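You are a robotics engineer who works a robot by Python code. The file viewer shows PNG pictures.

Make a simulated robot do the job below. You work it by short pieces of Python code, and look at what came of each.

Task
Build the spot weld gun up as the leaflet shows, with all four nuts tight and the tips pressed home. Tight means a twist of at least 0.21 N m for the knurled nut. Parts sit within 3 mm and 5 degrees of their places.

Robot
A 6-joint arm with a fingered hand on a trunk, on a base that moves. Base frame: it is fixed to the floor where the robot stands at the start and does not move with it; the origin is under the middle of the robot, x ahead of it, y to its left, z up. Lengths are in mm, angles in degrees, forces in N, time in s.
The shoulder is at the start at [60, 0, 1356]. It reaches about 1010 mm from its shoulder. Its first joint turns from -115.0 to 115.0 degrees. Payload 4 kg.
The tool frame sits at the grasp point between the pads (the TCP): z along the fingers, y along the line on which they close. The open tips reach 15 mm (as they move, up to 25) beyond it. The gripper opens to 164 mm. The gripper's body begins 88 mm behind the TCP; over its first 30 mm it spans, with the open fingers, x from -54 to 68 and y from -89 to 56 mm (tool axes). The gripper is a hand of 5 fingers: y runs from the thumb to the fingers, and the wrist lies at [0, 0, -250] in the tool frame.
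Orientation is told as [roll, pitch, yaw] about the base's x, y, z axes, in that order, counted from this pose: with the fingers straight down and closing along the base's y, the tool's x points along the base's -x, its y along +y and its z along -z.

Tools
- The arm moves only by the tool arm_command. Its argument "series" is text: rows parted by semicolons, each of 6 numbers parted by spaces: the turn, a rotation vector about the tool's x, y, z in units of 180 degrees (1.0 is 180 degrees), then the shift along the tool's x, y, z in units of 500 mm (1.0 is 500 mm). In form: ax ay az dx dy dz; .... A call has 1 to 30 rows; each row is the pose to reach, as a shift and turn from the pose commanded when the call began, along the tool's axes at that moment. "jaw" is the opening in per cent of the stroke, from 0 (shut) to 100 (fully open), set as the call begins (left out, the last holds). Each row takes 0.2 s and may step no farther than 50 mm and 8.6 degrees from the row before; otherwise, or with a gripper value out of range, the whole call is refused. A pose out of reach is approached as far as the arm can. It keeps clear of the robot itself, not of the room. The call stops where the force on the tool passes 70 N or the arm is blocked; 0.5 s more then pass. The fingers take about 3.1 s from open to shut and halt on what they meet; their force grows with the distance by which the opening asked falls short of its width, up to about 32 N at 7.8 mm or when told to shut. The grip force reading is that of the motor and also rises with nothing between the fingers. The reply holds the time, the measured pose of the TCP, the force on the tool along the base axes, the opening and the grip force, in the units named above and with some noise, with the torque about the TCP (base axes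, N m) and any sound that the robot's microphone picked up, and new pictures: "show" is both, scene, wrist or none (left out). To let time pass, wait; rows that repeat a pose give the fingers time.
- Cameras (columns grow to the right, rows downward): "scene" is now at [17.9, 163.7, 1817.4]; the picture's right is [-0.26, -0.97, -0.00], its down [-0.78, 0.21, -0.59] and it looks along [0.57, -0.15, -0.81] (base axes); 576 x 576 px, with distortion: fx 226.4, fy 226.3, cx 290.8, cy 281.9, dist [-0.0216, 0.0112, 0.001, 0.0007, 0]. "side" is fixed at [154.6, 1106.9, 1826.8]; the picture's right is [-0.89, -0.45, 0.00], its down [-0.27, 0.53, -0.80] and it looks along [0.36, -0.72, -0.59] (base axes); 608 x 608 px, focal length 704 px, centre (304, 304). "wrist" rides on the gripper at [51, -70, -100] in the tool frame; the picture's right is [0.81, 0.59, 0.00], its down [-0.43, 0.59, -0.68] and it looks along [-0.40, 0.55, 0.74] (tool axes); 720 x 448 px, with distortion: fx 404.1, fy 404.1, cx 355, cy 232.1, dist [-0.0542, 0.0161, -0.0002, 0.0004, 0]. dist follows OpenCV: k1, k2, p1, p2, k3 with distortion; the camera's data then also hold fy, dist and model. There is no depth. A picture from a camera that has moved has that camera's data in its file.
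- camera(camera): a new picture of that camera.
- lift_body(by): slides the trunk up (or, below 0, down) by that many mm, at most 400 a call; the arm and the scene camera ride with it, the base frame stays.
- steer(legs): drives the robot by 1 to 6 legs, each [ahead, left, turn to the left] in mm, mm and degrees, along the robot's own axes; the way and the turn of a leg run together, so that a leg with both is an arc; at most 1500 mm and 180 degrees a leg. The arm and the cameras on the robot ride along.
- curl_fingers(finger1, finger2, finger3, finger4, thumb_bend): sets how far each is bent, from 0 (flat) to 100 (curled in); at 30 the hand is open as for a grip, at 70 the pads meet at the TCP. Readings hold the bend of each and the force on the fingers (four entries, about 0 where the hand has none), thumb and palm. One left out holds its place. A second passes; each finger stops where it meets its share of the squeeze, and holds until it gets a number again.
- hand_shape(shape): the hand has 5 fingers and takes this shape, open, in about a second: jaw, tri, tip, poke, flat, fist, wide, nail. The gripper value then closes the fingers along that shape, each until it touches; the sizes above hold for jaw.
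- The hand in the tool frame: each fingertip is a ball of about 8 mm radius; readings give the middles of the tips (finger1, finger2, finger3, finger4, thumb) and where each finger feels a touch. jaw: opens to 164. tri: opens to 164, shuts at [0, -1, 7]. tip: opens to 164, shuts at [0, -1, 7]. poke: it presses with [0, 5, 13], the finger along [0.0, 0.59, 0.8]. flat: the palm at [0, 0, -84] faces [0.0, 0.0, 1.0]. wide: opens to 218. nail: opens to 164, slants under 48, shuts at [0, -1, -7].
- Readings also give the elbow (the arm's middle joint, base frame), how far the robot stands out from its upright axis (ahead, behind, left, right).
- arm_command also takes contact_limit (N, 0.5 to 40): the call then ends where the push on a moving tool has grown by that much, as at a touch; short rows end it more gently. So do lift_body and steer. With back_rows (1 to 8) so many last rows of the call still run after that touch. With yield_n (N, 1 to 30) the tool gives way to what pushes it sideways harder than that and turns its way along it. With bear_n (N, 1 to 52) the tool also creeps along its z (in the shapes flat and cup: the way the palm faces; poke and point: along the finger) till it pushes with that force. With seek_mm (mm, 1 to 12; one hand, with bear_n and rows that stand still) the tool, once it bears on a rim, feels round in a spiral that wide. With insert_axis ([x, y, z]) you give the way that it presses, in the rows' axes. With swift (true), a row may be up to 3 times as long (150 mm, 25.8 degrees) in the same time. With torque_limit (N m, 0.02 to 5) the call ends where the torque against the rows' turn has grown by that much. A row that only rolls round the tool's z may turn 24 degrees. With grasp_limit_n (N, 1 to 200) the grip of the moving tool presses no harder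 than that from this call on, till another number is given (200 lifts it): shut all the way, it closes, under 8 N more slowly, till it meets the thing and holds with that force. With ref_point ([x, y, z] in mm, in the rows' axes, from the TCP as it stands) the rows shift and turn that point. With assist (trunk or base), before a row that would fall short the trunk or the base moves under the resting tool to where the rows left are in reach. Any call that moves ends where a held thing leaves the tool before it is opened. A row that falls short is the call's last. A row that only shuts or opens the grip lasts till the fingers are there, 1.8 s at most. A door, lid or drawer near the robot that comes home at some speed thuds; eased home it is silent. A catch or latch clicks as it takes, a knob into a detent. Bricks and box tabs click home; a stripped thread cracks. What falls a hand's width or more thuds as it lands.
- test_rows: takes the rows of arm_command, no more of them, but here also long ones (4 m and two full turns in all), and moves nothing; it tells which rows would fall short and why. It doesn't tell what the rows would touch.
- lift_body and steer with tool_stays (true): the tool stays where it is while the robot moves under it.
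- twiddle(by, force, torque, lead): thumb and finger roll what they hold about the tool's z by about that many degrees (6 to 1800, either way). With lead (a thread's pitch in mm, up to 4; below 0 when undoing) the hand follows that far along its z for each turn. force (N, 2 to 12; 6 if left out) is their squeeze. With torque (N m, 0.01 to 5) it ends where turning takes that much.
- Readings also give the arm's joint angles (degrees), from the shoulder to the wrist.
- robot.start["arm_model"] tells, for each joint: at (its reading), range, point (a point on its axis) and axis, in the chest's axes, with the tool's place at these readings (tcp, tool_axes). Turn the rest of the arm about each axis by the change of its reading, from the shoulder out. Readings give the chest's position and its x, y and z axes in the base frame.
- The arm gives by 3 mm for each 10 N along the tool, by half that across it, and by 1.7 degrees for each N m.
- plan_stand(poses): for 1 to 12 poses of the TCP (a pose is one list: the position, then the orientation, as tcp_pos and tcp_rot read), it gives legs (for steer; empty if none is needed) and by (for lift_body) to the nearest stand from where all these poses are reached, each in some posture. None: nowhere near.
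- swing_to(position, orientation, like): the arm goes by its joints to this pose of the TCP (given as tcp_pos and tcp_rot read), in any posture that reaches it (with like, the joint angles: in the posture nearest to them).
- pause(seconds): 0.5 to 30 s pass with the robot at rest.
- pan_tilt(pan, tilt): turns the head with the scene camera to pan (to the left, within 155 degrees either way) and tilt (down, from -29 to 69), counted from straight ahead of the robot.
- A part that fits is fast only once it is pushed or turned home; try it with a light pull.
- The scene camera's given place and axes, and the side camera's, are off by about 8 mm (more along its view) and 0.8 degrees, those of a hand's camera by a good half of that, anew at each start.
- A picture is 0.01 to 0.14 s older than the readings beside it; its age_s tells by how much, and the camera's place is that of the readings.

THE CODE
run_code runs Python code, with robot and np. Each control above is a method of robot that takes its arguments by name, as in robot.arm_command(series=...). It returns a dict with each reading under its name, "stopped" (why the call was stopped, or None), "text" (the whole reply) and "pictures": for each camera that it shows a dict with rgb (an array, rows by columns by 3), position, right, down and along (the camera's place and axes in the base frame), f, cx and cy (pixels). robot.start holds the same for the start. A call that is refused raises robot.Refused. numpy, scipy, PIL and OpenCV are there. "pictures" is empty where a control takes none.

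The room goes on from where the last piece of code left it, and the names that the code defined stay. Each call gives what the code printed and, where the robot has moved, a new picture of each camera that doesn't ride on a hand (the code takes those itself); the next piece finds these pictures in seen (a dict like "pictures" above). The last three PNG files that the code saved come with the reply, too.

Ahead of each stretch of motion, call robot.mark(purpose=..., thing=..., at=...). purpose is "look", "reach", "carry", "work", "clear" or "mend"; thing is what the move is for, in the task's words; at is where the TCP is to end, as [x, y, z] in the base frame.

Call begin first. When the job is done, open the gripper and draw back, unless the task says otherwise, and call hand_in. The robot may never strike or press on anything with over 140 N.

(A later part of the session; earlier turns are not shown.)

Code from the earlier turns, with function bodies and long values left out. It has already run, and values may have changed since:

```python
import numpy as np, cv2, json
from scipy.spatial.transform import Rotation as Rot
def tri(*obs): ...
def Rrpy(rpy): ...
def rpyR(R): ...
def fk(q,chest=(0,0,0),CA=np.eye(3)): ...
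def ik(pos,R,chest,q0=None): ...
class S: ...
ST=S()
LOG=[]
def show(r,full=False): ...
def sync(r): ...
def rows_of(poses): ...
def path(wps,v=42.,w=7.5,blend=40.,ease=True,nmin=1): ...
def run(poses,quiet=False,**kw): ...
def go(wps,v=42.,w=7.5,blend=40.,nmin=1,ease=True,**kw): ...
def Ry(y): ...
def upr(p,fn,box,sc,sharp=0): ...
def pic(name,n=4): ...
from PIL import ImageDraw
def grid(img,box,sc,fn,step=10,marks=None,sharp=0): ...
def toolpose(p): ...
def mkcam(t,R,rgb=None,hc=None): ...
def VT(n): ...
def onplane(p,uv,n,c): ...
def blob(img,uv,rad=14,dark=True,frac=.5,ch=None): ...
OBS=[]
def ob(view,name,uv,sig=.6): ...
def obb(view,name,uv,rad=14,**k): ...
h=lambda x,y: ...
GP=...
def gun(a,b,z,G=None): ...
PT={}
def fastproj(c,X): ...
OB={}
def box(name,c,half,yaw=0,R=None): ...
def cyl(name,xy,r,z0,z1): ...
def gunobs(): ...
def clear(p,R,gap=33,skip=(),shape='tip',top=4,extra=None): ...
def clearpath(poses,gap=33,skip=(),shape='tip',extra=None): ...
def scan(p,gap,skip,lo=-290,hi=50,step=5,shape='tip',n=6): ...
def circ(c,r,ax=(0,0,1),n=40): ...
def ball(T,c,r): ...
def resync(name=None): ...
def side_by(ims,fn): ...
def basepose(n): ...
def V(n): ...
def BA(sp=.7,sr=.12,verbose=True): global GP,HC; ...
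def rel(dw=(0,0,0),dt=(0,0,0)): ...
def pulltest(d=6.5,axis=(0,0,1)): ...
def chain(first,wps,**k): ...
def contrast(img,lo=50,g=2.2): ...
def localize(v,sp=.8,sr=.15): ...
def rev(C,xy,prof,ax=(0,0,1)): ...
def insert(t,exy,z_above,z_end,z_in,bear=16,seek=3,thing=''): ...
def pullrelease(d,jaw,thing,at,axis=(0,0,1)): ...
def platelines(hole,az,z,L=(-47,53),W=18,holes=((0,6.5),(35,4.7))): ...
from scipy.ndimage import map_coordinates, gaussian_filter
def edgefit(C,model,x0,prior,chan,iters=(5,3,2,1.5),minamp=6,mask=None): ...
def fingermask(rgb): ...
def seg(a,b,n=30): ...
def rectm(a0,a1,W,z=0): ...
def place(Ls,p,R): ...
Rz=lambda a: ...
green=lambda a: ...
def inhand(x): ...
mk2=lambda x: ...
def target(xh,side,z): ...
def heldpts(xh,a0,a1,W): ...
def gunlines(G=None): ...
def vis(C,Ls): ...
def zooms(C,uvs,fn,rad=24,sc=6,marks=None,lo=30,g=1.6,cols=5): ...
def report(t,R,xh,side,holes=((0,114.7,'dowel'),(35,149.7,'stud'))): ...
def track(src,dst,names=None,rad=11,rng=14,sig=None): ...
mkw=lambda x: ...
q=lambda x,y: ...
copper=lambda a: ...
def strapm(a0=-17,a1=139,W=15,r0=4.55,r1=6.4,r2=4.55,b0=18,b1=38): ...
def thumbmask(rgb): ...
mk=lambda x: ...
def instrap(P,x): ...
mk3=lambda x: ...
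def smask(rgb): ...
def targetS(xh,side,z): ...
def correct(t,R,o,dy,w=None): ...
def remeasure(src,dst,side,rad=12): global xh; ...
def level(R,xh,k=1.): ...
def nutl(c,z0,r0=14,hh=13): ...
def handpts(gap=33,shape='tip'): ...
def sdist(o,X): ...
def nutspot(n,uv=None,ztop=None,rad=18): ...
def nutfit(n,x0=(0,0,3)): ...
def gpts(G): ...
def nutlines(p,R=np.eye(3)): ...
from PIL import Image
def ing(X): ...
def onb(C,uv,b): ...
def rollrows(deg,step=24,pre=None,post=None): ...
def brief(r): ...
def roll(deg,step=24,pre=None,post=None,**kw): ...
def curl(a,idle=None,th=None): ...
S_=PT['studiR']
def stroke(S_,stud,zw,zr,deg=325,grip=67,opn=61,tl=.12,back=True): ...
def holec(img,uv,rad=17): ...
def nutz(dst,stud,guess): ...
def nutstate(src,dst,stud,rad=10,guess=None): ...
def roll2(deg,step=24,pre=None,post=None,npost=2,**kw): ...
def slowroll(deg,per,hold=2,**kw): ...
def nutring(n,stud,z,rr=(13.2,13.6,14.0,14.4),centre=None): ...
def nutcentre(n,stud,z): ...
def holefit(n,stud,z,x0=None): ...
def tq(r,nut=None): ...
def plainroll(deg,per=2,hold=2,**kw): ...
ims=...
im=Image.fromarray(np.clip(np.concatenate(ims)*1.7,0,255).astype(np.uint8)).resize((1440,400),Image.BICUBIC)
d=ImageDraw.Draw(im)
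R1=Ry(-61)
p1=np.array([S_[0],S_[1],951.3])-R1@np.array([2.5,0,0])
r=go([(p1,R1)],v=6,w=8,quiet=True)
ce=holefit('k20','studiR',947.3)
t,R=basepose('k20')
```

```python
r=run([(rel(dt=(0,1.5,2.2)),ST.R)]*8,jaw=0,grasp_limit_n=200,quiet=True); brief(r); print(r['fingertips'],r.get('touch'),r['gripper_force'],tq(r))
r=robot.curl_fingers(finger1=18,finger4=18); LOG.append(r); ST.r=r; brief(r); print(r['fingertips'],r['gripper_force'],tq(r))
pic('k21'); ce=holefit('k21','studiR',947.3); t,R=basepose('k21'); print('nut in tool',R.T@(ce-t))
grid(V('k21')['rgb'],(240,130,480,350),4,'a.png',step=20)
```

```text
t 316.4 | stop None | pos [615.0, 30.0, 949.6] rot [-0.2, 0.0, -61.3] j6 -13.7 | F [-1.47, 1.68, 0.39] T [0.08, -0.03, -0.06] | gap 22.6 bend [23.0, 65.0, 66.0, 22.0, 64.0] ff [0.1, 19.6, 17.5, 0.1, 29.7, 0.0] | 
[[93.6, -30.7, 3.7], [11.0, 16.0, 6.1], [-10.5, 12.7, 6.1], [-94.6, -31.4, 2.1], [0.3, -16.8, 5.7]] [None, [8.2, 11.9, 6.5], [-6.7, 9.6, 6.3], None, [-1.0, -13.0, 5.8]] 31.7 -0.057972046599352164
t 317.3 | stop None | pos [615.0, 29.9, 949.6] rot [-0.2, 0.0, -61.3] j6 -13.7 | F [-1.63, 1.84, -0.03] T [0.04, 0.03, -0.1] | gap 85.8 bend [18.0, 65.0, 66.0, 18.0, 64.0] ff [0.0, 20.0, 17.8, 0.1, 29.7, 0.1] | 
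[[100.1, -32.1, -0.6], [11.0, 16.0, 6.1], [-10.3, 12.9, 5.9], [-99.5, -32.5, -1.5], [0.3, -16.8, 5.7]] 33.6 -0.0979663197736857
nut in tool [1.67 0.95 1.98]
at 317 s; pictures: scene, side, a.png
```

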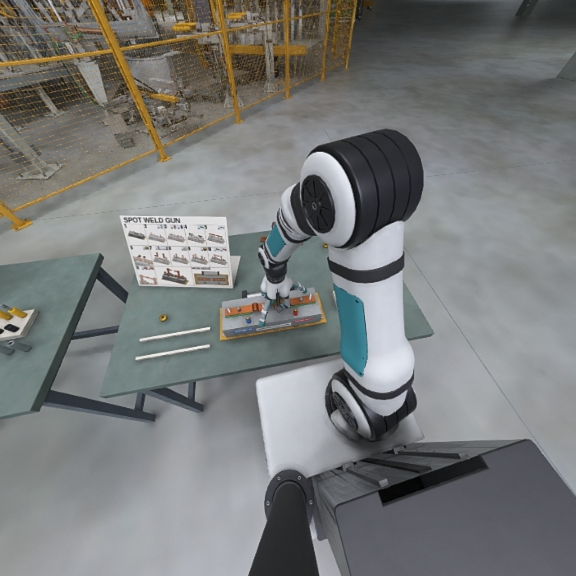

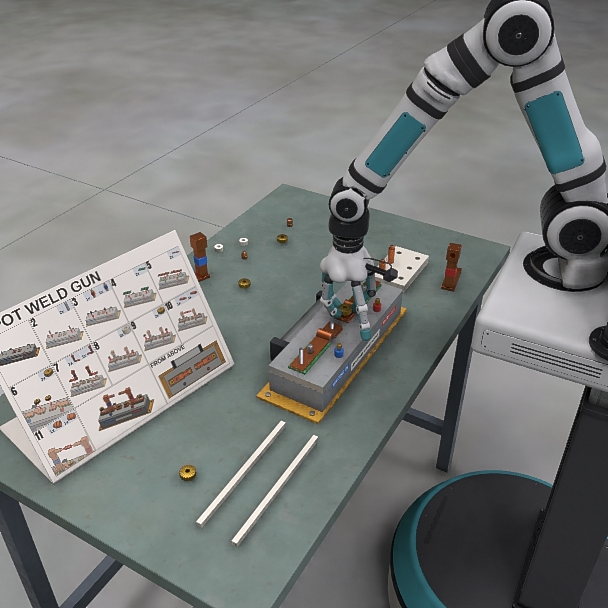

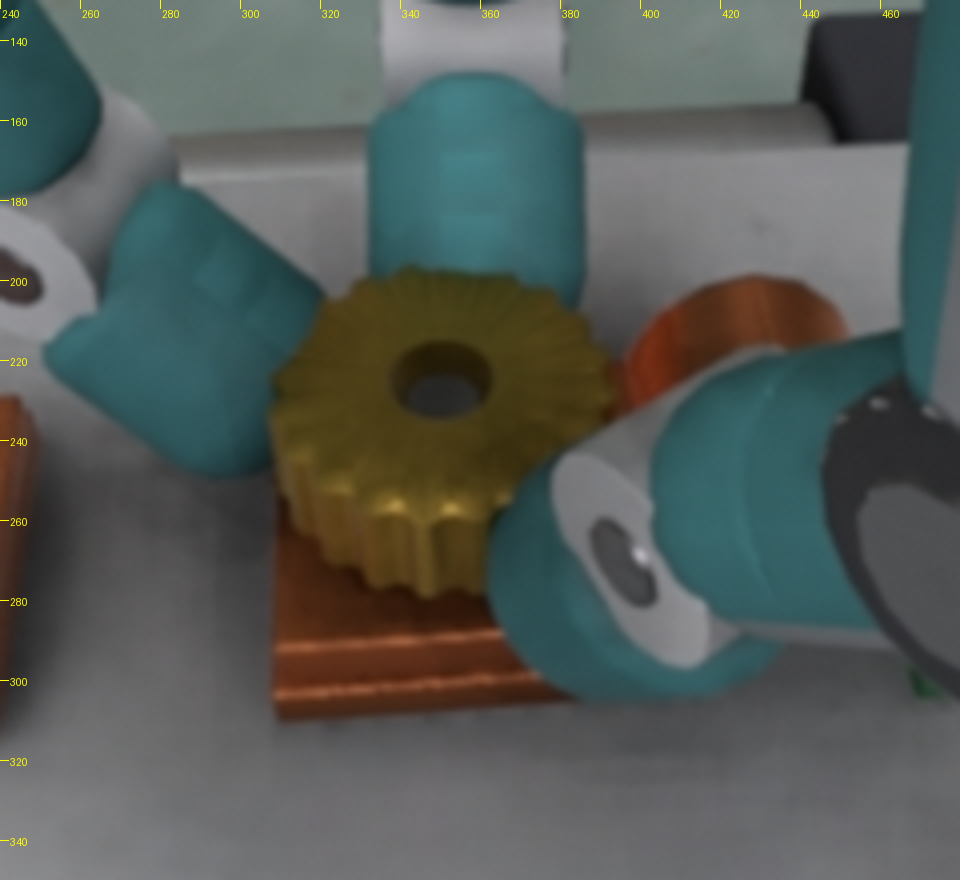

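```python
def turn(deg,c,per=2.5,hold=1,**kw):
    "roll about the point c (tool frame)"
    c=np.array([c[0],c[1],0.]); n=int(np.ceil(abs(deg)/per)); ps=[]
    for a in np.arange(1,n+1)/n*deg:
        Q=Rot.from_rotvec([0,0,np.radians(a)]).as_matrix(); ps.append((ST.p+ST.R@(c-Q@c),ST.R@Q))
    r=run(ps+[ps[-1]]*hold,quiet=True,**kw); brief(r); print('   torque on nut %.3f'%tq(r),r['fingertips'][1:3],r['fingertips'][4]); return r
def phases(names,stud,z,gain=1.7):
    ims=[nutring(n,stud,z,centre=holefit(n,stud,z))[35:] for n in names]
    im=Image.fromarray(np.clip(np.concatenate(ims)*gain,0,255).astype(np.uint8)).resize((1440,200*len(ims)),Image.BICUBIC); d=ImageDraw.Draw(im)
    for k in range(20): d.line([(k*72,0),(k*72,2000)],fill=(255,0,255))
    im.save('a.png')
r=turn(12,(1.7,1)); pic('k22')
phases(['k19','k20','k21','k22'],'studiR',947.3)
```

```text
t 318.6 | stop None | pos [615.4, 27.6, 948.8] rot [0.0, 0.2, -72.7] j6 -2.8 | F [-3.1, -2.6, -0.4] T [-0.01, 0.07, 0.1] | gap 85.8 bend [18.0, 65.0, 67.0, 18.0, 64.0] ff [0.0, 21.7, 14.3, 0.0, 30.3, 0.0] | 
   torque on nut 0.082 [[15.2, 13.8, 6.3], [-7.1, 15.3, 6.3]] [0.3, -16.8, 5.7]
at 319 s; pictures: scene, side, a.png
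```

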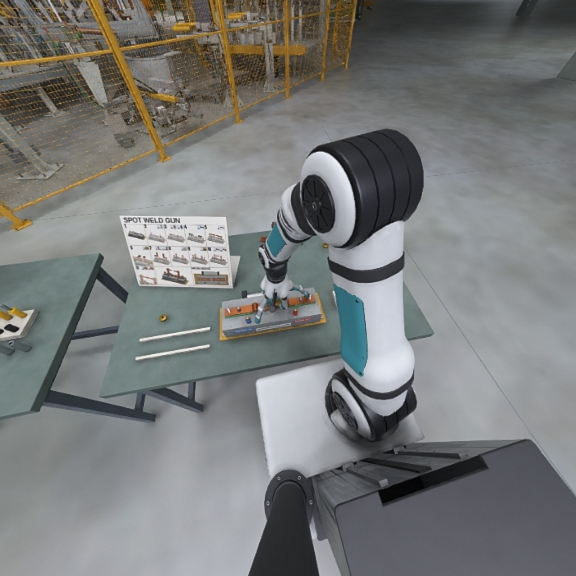

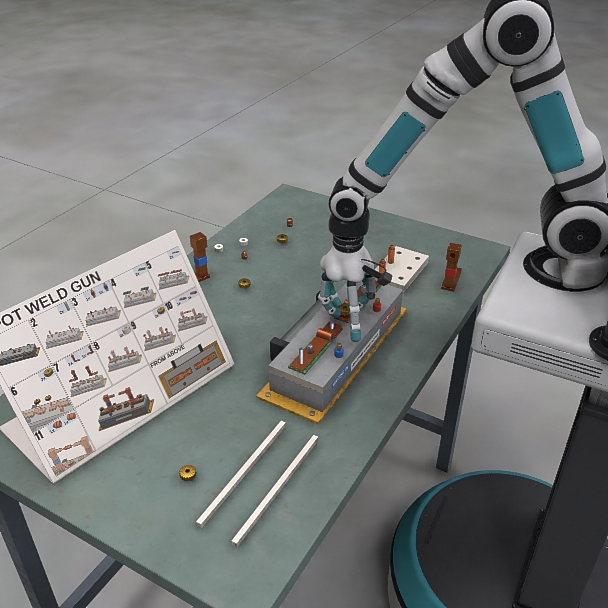

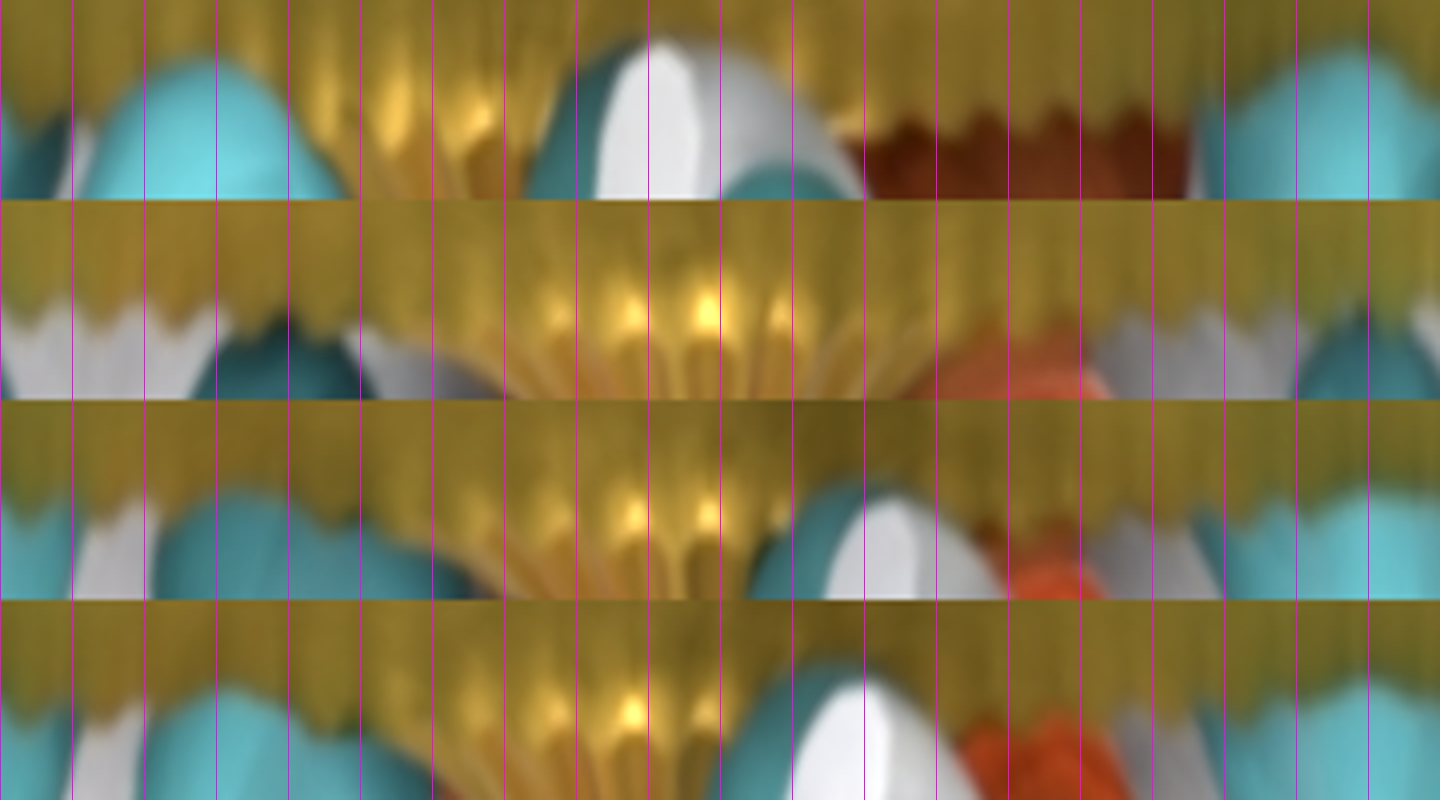

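```python
r=turn(12,(1.7,1)); pic('k23')
phases(['k21','k22','k23'],'studiR',947.3)
grid(V('k23')['rgb'],(240,130,480,350),4,'b.png',step=20); t,R=basepose('k23'); print('nut in tool',R.T@(holefit('k23','studiR',947.3)-t))
```

```text
t 320.2 | stop None | pos [613.4, 27.6, 948.4] rot [0.1, 0.0, -84.8] j6 9.4 | F [-3.0, -3.7, -0.8] T [0.01, 0.06, 0.17] | gap 86.4 bend [18.0, 65.0, 67.0, 18.0, 64.0] ff [0.1, 22.0, 14.2, 0.0, 30.7, 0.1] | 
   torque on nut 0.157 [[17.2, 12.3, 6.4], [-5.2, 16.7, 5.0]] [-0.2, -16.5, 4.7]
nut in tool [ 3.39 -0.35  1.24]
at 320 s; pictures: scene, side, a.png, b.png
```

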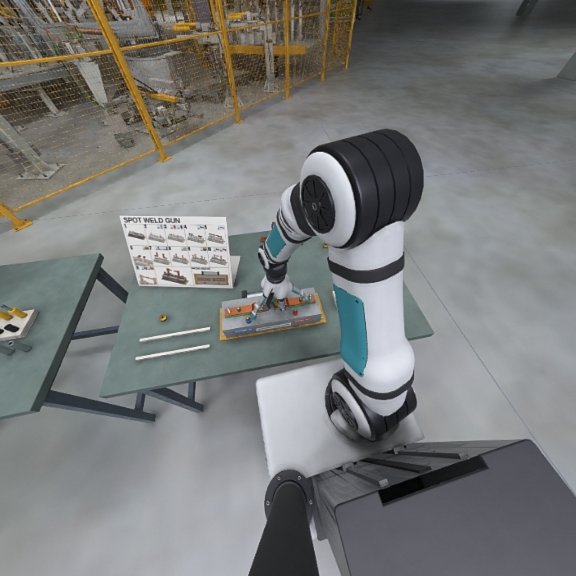

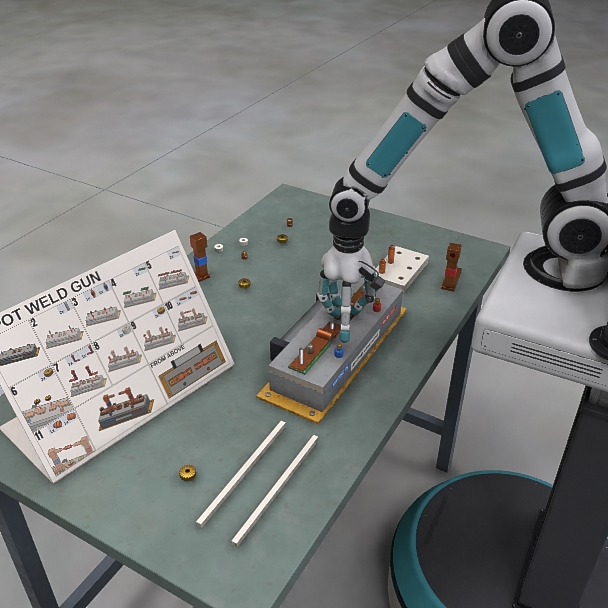

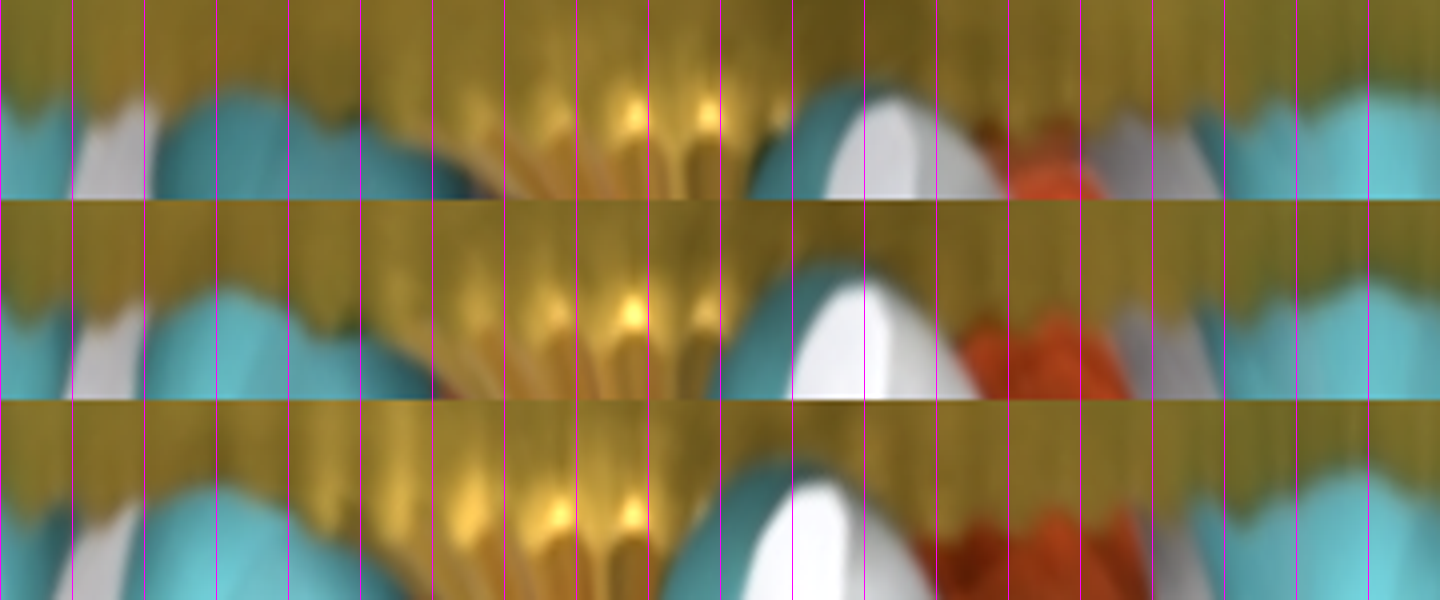

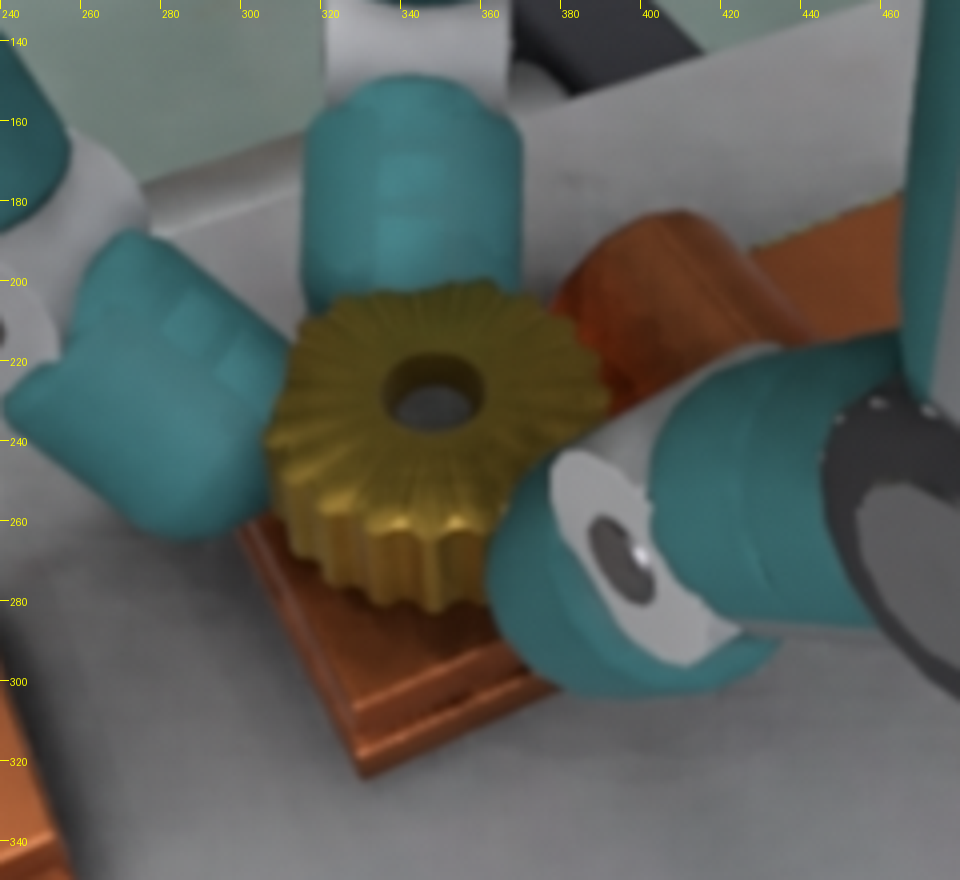

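```python
r=turn(14,(2.5,0)); pic('k24')
phases(['k22','k23','k24'],'studiR',947.3)
grid(V('k24')['rgb'],(240,130,480,350),4,'b.png',step=20); t,R=basepose('k24'); print('nut in tool',R.T@(holefit('k24','studiR',947.3)-t))
```

```text
t 321.7 | stop None | pos [612.2, 26.3, 948.7] rot [-0.2, -0.1, -98.3] j6 23.1 | F [-2.3, -7.7, -0.3] T [-0.01, 0.05, 0.32] | gap 86.4 bend [18.0, 65.0, 68.0, 18.0, 65.0] ff [0.1, 24.4, 15.0, 0.0, 35.4, 0.1] | 
   torque on nut 0.313 [[19.9, 9.6, 5.9], [-0.6, 17.2, 4.4]] [-0.2, -16.5, 4.7]
nut in tool [4.24 0.67 1.85]
at 322 s; pictures: scene, side, a.png, b.png
```

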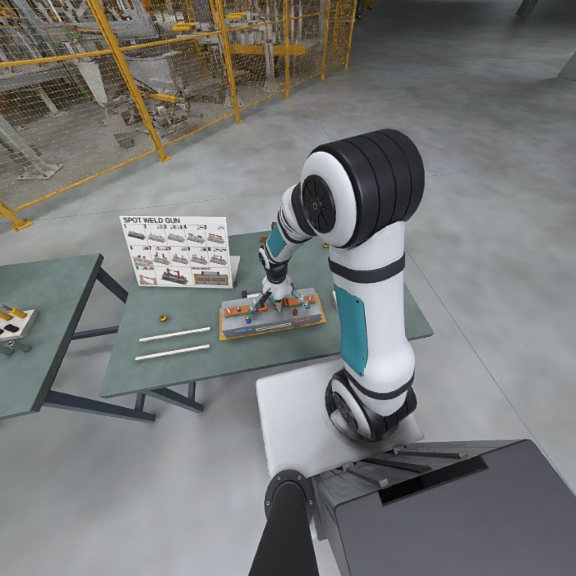

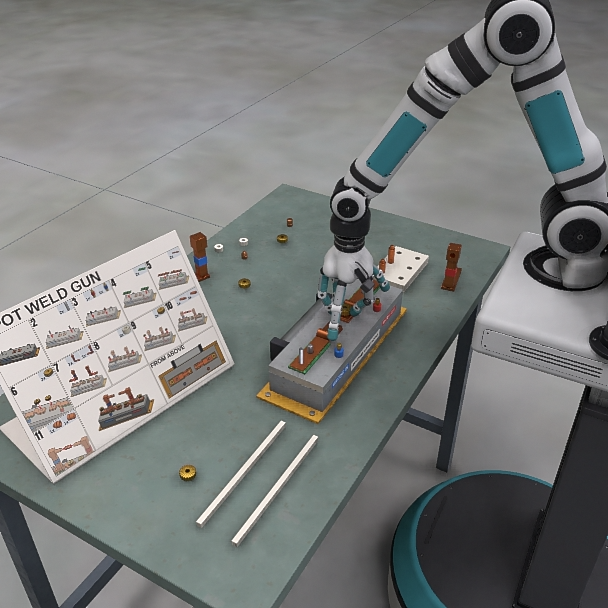

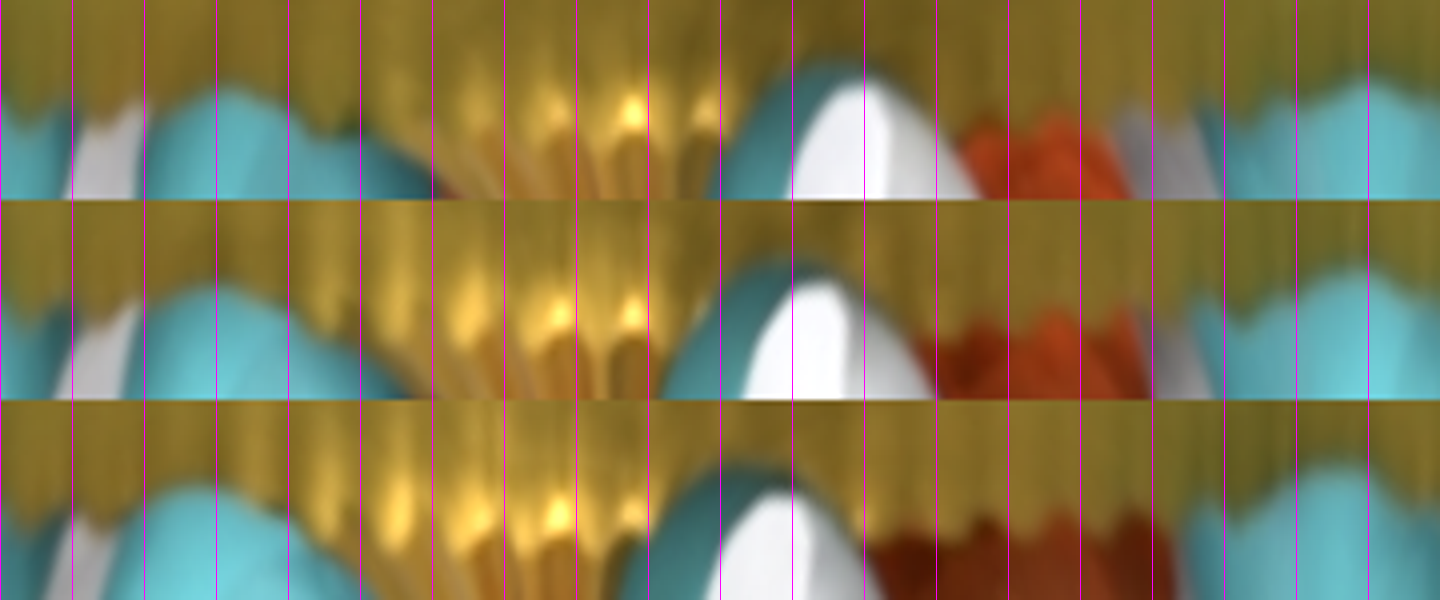

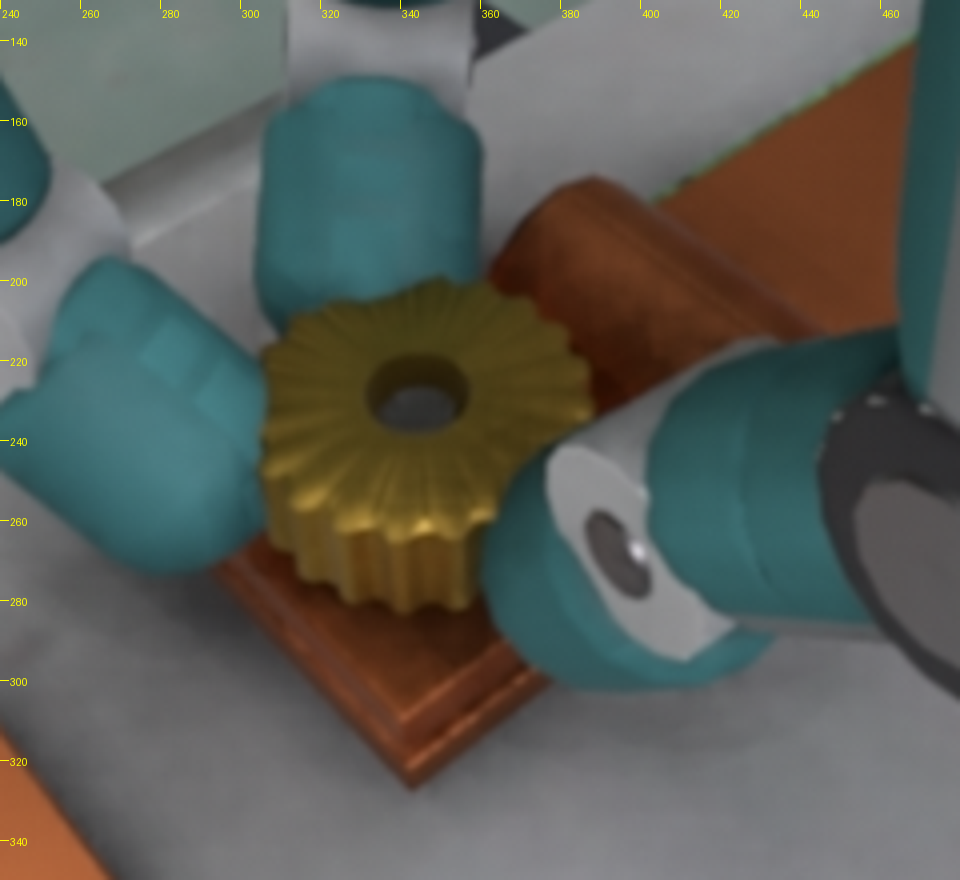

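```python
cyl('nutiR',gun(-28,0,0),14.6,GP['z']+10,GP['z']+24.5)
print({k:OB[k] for k in ['leaflet','rail1','rail2','nutB','bumpL']})
NB=PT['nutB'].copy(); print(NB)
scan([NB[0],NB[1],869],42,['nutB','table'],lo=-210,hi=130)
for y in (60,70,80,92,100,110): print(y,clear([NB[0],NB[1],869],Ry(y),42,['nutB','table']))
print([ (o[0],o[2]) for o in OBS if o[1]=='nutB'])
```

```text
{'leaflet': ('b', array([920., 376., 982.]), array([215., 155.,   3.]), array([[ 0.27,  0.47,  0.84],
       [ 0.96, -0.14, -0.24],
       [ 0.  ,  0.87, -0.49]])), 'rail1': ('b', array([622. , 428. , 856.5]), array([  5., 130.,   6.]), array([[ 1.  ,  0.06,  0.  ],
       [-0.06,  1.  , -0.  ],
       [-0.  ,  0.  ,  1.  ]])), 'rail2': ('b', array([548. , 433. , 856.5]), array([  5., 130.,   6.]), array([[ 1.  ,  0.06,  0.  ],
       [-0.06,  1.  , -0.  ],
       [-0.  ,  0.  ,  1.  ]])), 'nutB': ('c', array([703.42, 480.6 , 857.5 ]), 15, 7.0), 'bumpL': ('h', array([617.51, 115.88, 930.76]), 11.7, 15, array([[ 1.  ,  0.06,  0.  ],
       [-0.06,  1.  , -0.  ],
       [-0.  ,  0.  ,  1.  ]]))}
[703.43 480.59 865.33]
    85 [(32.3, 'rail1', 'f2'), (96.0, 'leaflet', 'f1')]
    -90 [(25.8, 'rail1', 'th'), (91.1, 'rail2', 'th')]
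    125 [(25.7, 'rail1', 'f3'), (47.0, 'leaflet', 'f1')]
    -165 [(-0.3, 'rail1', 'f4'), (24.1, 'rail2', 'f4')]
    -20 [(-0.3, 'rail1', 'f1'), (24.2, 'rail2', 'f1')]
    -210 [(-3.0, 'rail1', 'f4'), (40.3, 'leaflet', 'f1')]
60 [(26.2, 'rail1', 'f2'), (90.2, 'leaflet', 'f4'), (91.7, 'rail2', 'f2'), (98.3, 'gunplate', 'f1')]
70 [(27.8, 'rail1', 'f2'), (93.9, 'rail2', 'f2'), (97.0, 'gunplate', 'f1'), (106.8, 'leaflet', 'th')]
80 [(30.5, 'rail1', 'f2'), (97.6, 'rail2', 'f2'), (100.6, 'gunplate', 'f1'), (104.9, 'leaflet', 'f1')]
92 [(30.8, 'rail1', 'f3'), (84.4, 'leaflet', 'f1'), (98.0, 'rail2', 'f3'), (113.5, 'gunplate', 'f1')]
100 [(28.4, 'rail1', 'f3'), (72.5, 'leaflet', 'f1'), (94.8, 'rail2', 'f3'), (126.0, 'gunplate', 'f1')]
110 [(26.5, 'rail1', 'f3'), (60.1, 'leaflet', 'f1'), (92.2, 'rail2', 'f3'), (144.2, 'gunplate', 'f1')]
[('a1', array([265.  , 360.33])), ('j1', array([432.,  84.]))]
at 322 s; pictures: none, as the robot has not moved
```

```python
sync(ST.r)
p0=ST.p.copy()
first=[(p0+[0,1.5,0],Ry(-91)),(p0+[0,3,2],Ry(-83)),(p0+[0,4,14],Ry(-79))]
pH=np.array([NB[0],NB[1],897.])
ps=chain(first,[(p0+[3,15,62],Ry(-66)),(np.array([680,380,1005.]),Ry(62)),(pH+[0,0,25],Ry(92)),(pH,Ry(92))],v=42,w=8.3,blend=50)
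print(len(ps),clearpath(ps,42,['nutiR','studiR']))
ch=np.array(ST.r['chest position']); q=np.array(ST.r['joint angles'])
for p,R in ps[::4]+[ps[-1],(np.array([NB[0],NB[1],868.]),Ry(92))]:
    q,ok=ik(p,R,ch,q); print(p.round(),q.round(),ok)
```

```text
26 [(-3.6, 'dowR', 'f4', 2), (-1.7, 'fitBg2', 'f1', 0), (-1.6, 'studR', 'f4', 2), (-1.2, 'bumpR', 'f3', 0), (-0.5, 'bumpL', 'f1', 0)]
[612.  28. 949.] [-15.  20.   0. 129.   0.  31.  16.] True
[ 615.   42. 1004.] [-17.  14.   0. 127.   0.  40.  -6.] True
[ 631.  123. 1009.] [-26.  18.   0. 119.   0.  43. -29.] True
[ 647.  207. 1008.] [-34.  26.   0. 108.   0.  47. -53.] True
[ 663.  291. 1006.] [-40.  34.   0.  94.   0.  52. -78.] True
[ 679.  375. 1004.] [ -45.   44.    0.   77.    0.   59. -105.] True
[703. 478. 917.] [ -49.   70.    0.   43.    0.   67. -132.] True
[703. 481. 897.] [ -49.   73.    0.   41.    0.   66. -133.] True
[703. 481. 868.] [ -49.   76.    0.   39.    0.   65. -133.] True
at 322 s; pictures: none, as the robot has not moved
```

```python
first=[(p0+[0,2,0],Ry(-91)),(p0+[0,4,3],Ry(-88)),(p0+[0,4,22],Ry(-88))]
ps=chain(first,[(p0+[3,12,62],Ry(-80)),(np.array([680,380,1005.]),Ry(60)),(pH+[0,0,25],Ry(92)),(pH,Ry(92))],v=42,w=8.3,blend=40)
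print(len(ps),clearpath(ps,42,['nutiR','studiR']))
robot.mark(purpose='reach',thing='knurled nut',at=[NB[0],NB[1],869.])
r=run(ps,jaw=25,grasp_limit_n=12,quiet=True); brief(r)
pic('m1'); C=V('m1'); u=fastproj(C,np.array([[NB[0],NB[1],864.6]]))[0]; print(u)
grid(C['rgb'],(0,0,720,448),2,'a.png',step=40,marks=[u])
```

```text
27 [(-1.8, 'fitBg2', 'f1', 0), (-1.2, 'bumpR', 'f3', 0), (-0.5, 'bumpL', 'f1', 0), (3.3, 'strapR', 'f3', 0), (5.3, 'dowR', 'f4', 1)]
t 327.7 | stop None | pos [709.4, 484.0, 899.4] rot [-0.4, 0.1, 91.3] j6 -132.0 | F [-1.3, 0.0, 0.0] T [-0.02, 0.01, 0.0] | gap 40.6 bend [0.0, 60.0, 60.0, 0.0, 60.0] ff [0.0, 0.1, 0.0, 0.0, 0.1, 0.0] | 
[342.87 272.16]
at 328 s; pictures: scene, side, a.png
```

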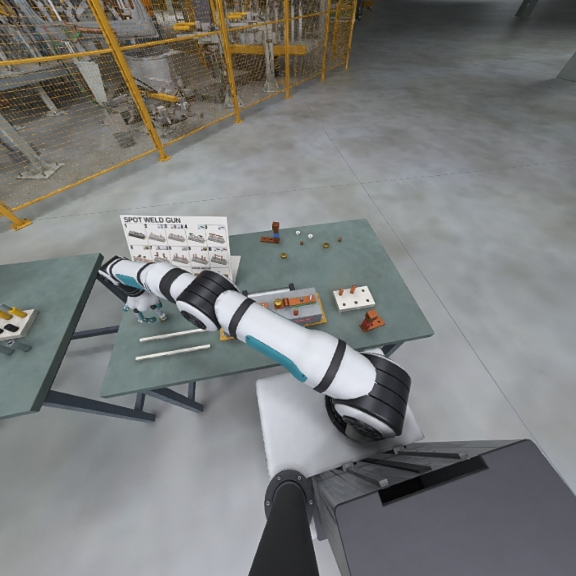

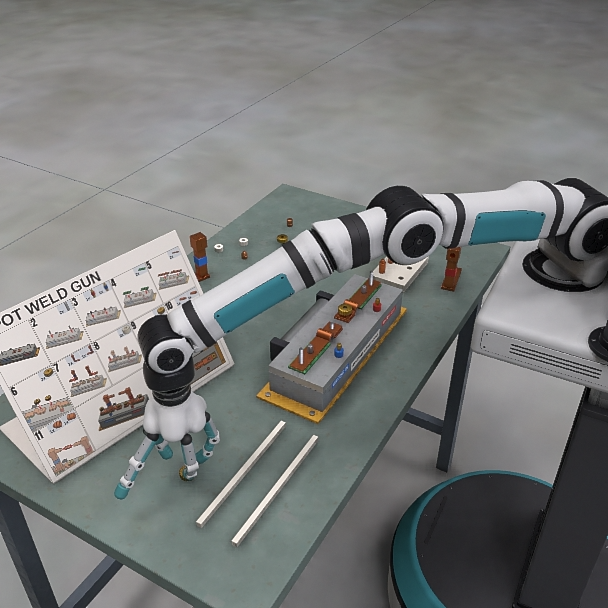

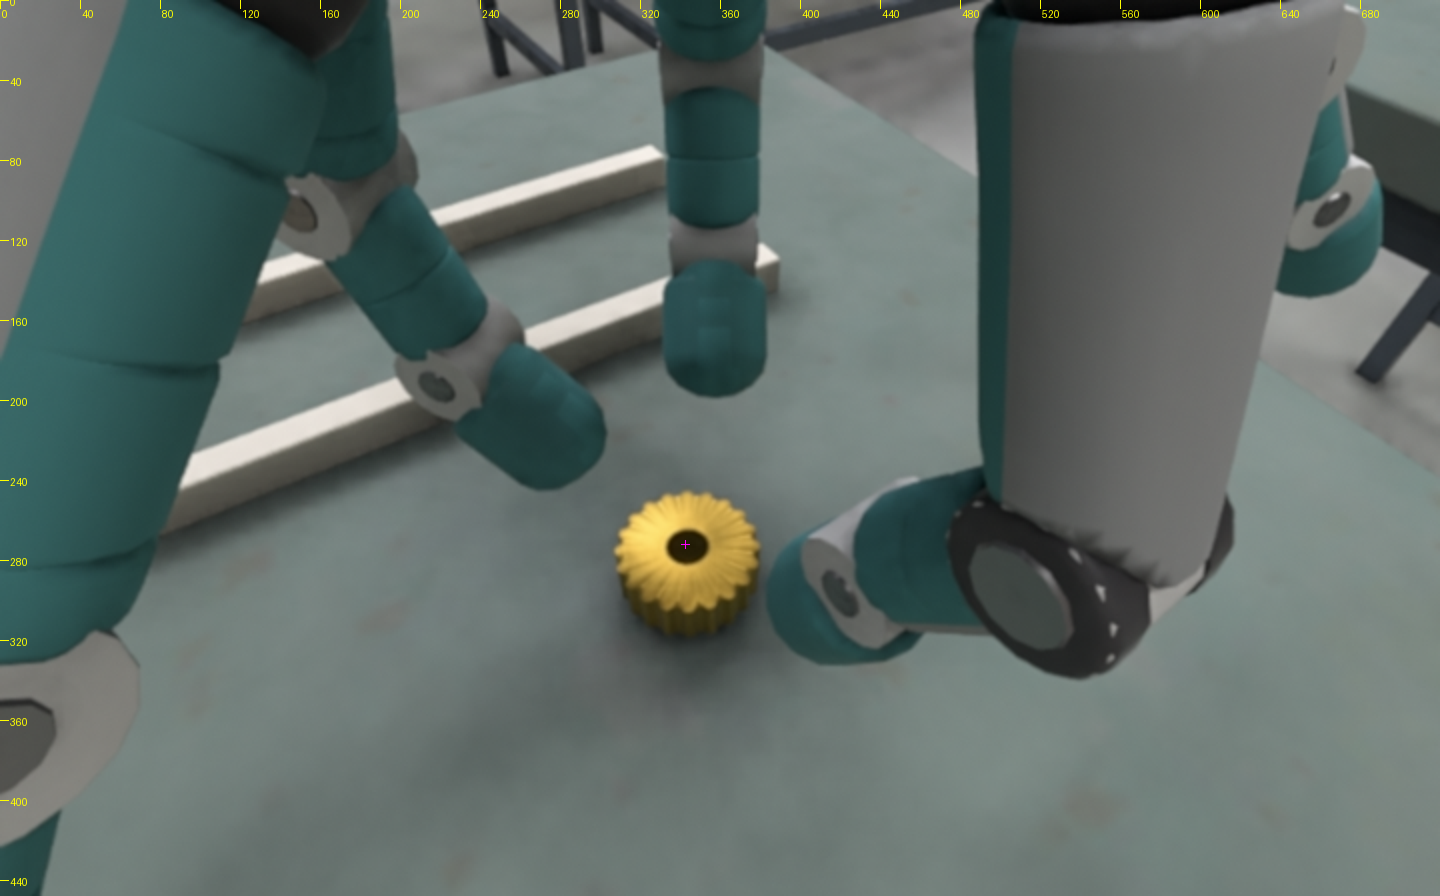

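```python
X,t,R=nutspot('m1',(343.7,273.2),864.6)
ST.p=t.copy(); ST.R=R
r=go([(np.array([X[0],X[1],880.]),Ry(92)),(np.array([X[0],X[1],868.8]),Ry(92))],v=10,w=4,blend=10,quiet=True); brief(r)
pic('m2'); X2,t,R=nutspot('m2',fastproj(V('m2'),X[None])[0],864.6)
print('m1/m2 tri',tri([(V('m1'),blob(V('m1')['rgb'],(343.7,273.2),18)[0]),(V('m2'),blob(V('m2')['rgb'],fastproj(V('m2'),X[None])[0],18)[0])]) if 0 else '')
grid(V('m2')['rgb'],(240,130,480,350),4,'a.png',step=20,marks=vis(V('m2'),[circ(X2,14.6),circ(X2,4.15),circ(X2-[0,0,10],14.6)]))
```

```text
m1 hole px [344.01 273.49] (16.61592737833659, 20.678232828776043) world [704.23 480.61 864.6 ] tool [ 2.84  5.48 34.64]
t 329.1 | stop None | pos [707.0, 477.6, 868.1] rot [-0.1, -0.1, 91.9] j6 -132.9 | F [1.3, -0.4, 1.1] T [0.01, 0.0, 0.01] | gap 40.6 bend [0.0, 60.0, 60.0, 0.0, 60.0] ff [0.1, 0.0, 0.0, 0.0, 0.0, 0.1] | 
m2 hole px [360.79 220.68] (17.796349843343098, 24.30389912923177) world [705.37 480.64 864.6 ] tool [-2.8   1.19  3.14]
m1/m2 tri
at 329 s; pictures: scene, side, a.png
```

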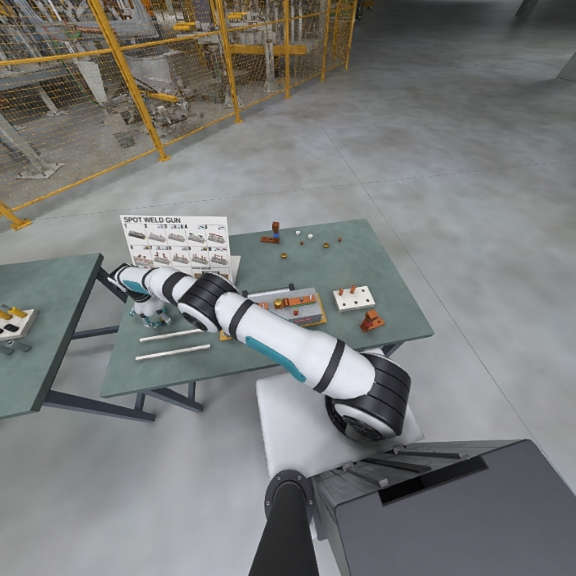

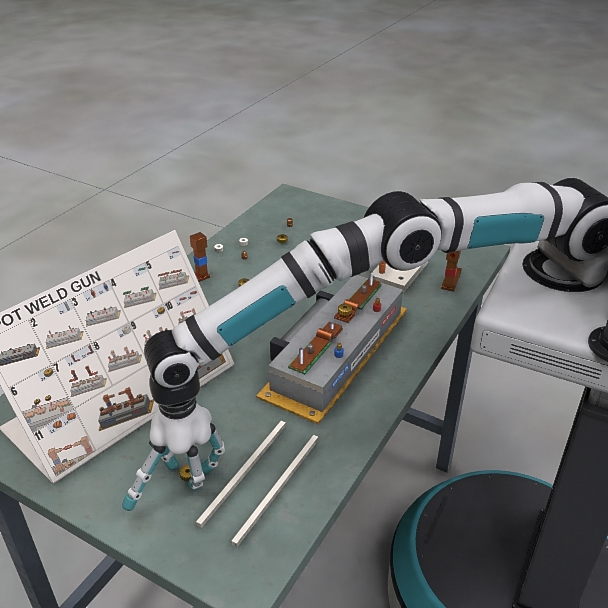

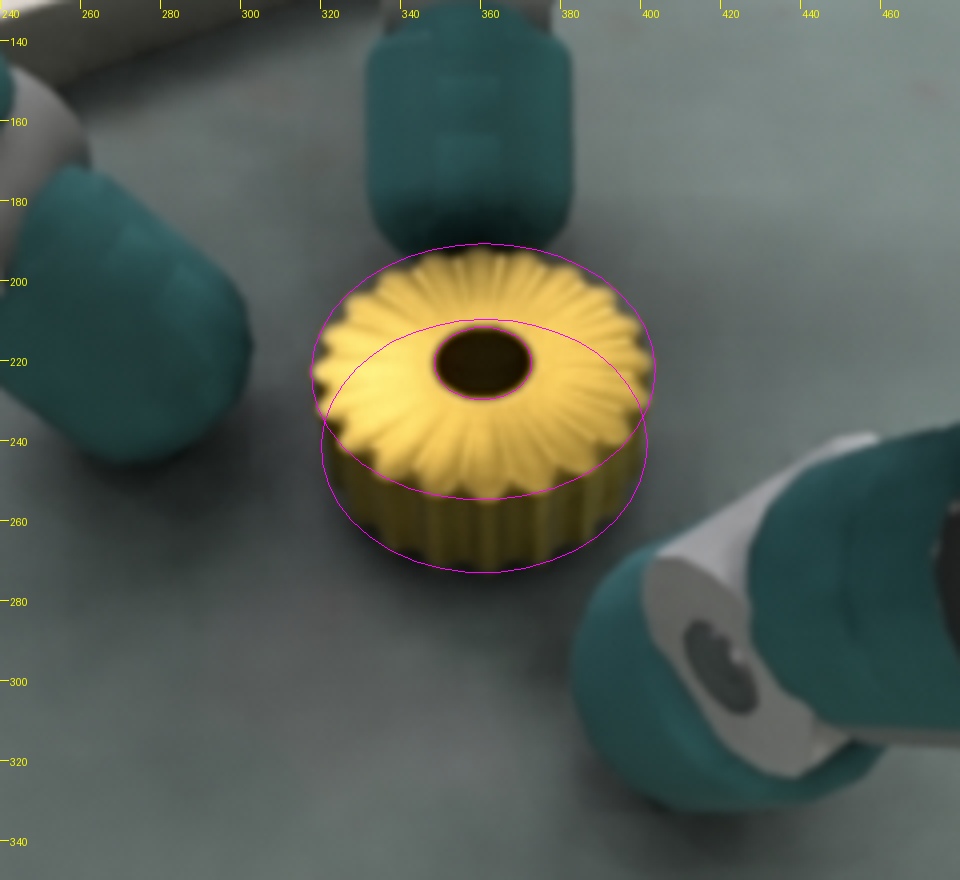

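```python
r=run([(rel(dt=(-2.4,1.0,-.7)),ST.R)]*5,jaw=0,grasp_limit_n=12,quiet=True); brief(r); print(r['fingertips'],r.get('touch'))
pic('m3'); X3,t,R=nutspot('m3',(358,226),864.6)
grid(V('m3')['rgb'],(240,130,480,350),4,'a.png',step=20,marks=vis(V('m3'),[circ(X3,14.6),circ(X3,4.15),circ(X3-[0,0,10],14.6)]))
```

```text
t 331.3 | stop None | pos [705.6, 479.9, 869.0] rot [-0.1, -0.1, 91.9] j6 -132.7 | F [-0.18, 0.18, 0.21] T [-0.01, 0.02, -0.02] | gap 23.4 bend [25.0, 65.0, 64.0, 25.0, 65.0] ff [0.0, 3.9, 5.0, 0.0, 7.3, 0.0] | 
[[90.8, -29.9, 4.3], [12.2, 16.6, 5.6], [-11.3, 15.9, 5.6], [-90.4, -30.2, 3.7], [-0.1, -18.3, 7.0]] [None, [9.1, 10.9, 5.9], [-9.8, 10.6, 6.2], None, [-2.5, -12.7, 6.6]]
m3 hole px [358.08 226.48] (18.001407623291016, 24.48822021484375) world [704.88 480.92 864.6 ] tool [-1.17  0.54  4.43]
at 331 s; pictures: scene, side, a.png
```

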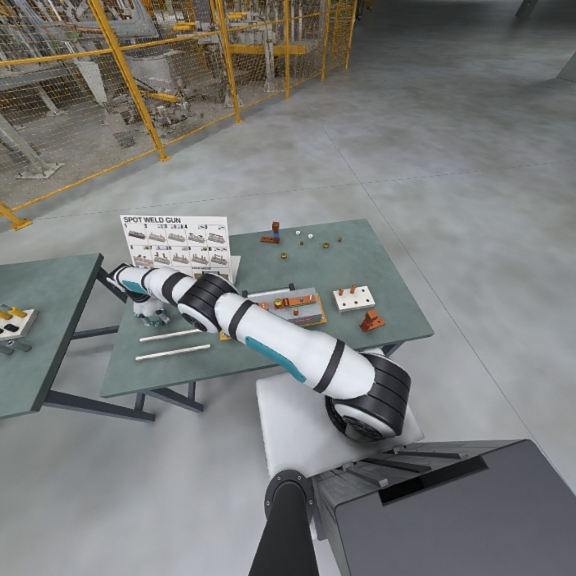

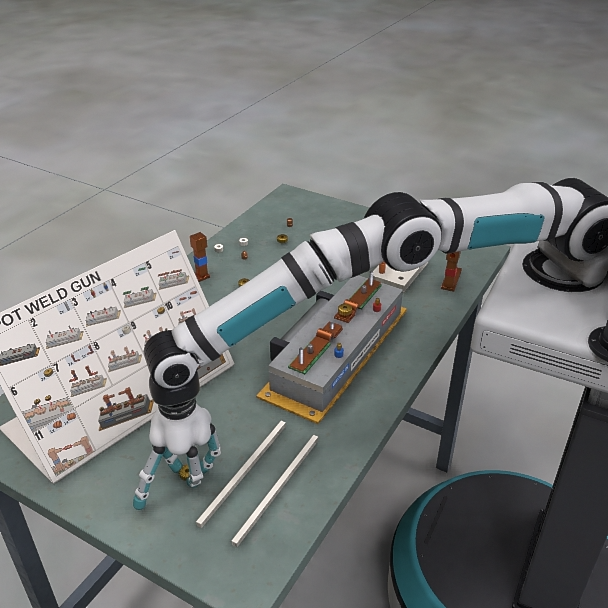

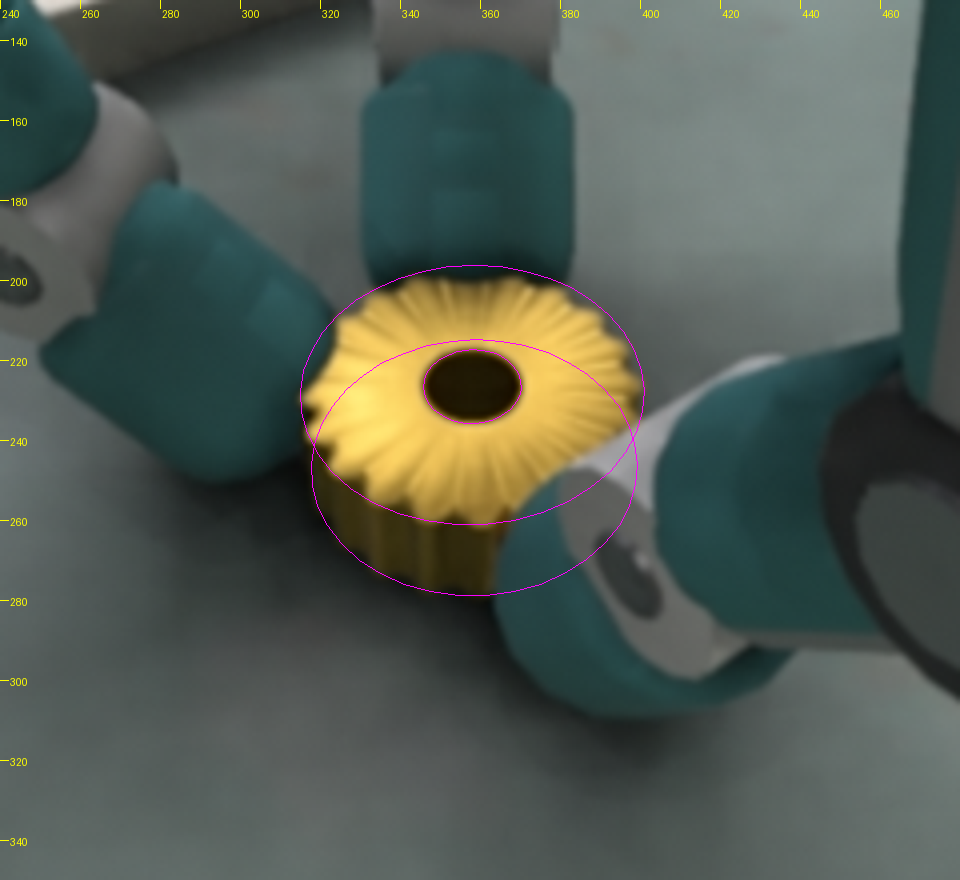

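```python
SL=PT['studiL']
robot.mark(purpose='carry',thing='knurled nut',at=[SL[0],SL[1],957.])
ST.p=np.array(ST.r['tcp_pos'],float)
r=run([(rel(dw=(0,0,z)),ST.R) for z in (3,9,16)],quiet=True); brief(r); print(r['fingertips'],r['gripper_force'])
pic('m4'); c,s=blob(V('m4')['rgb'],(358,226),18); print(c,s)
grid(V('m4')['rgb'],(240,130,480,350),4,'a.png',step=20)
```

```text
t 332.4 | stop None | pos [705.3, 479.9, 885.0] rot [-0.1, -0.1, 91.9] j6 -132.6 | F [0.6, -0.5, -0.5] T [0.0, -0.01, 0.01] | gap 23.4 bend [27.0, 65.0, 64.0, 27.0, 65.0] ff [0.0, 4.0, 4.9, 0.0, 7.2, 0.1] | 
[[90.4, -29.4, 5.3], [12.2, 16.6, 5.6], [-11.3, 15.9, 5.6], [-89.4, -29.4, 5.5], [-0.1, -18.3, 7.0]] 7.7
[358.11 226.47] (17.944494883219402, 24.4639892578125)
at 332 s; pictures: scene, side, a.png
```

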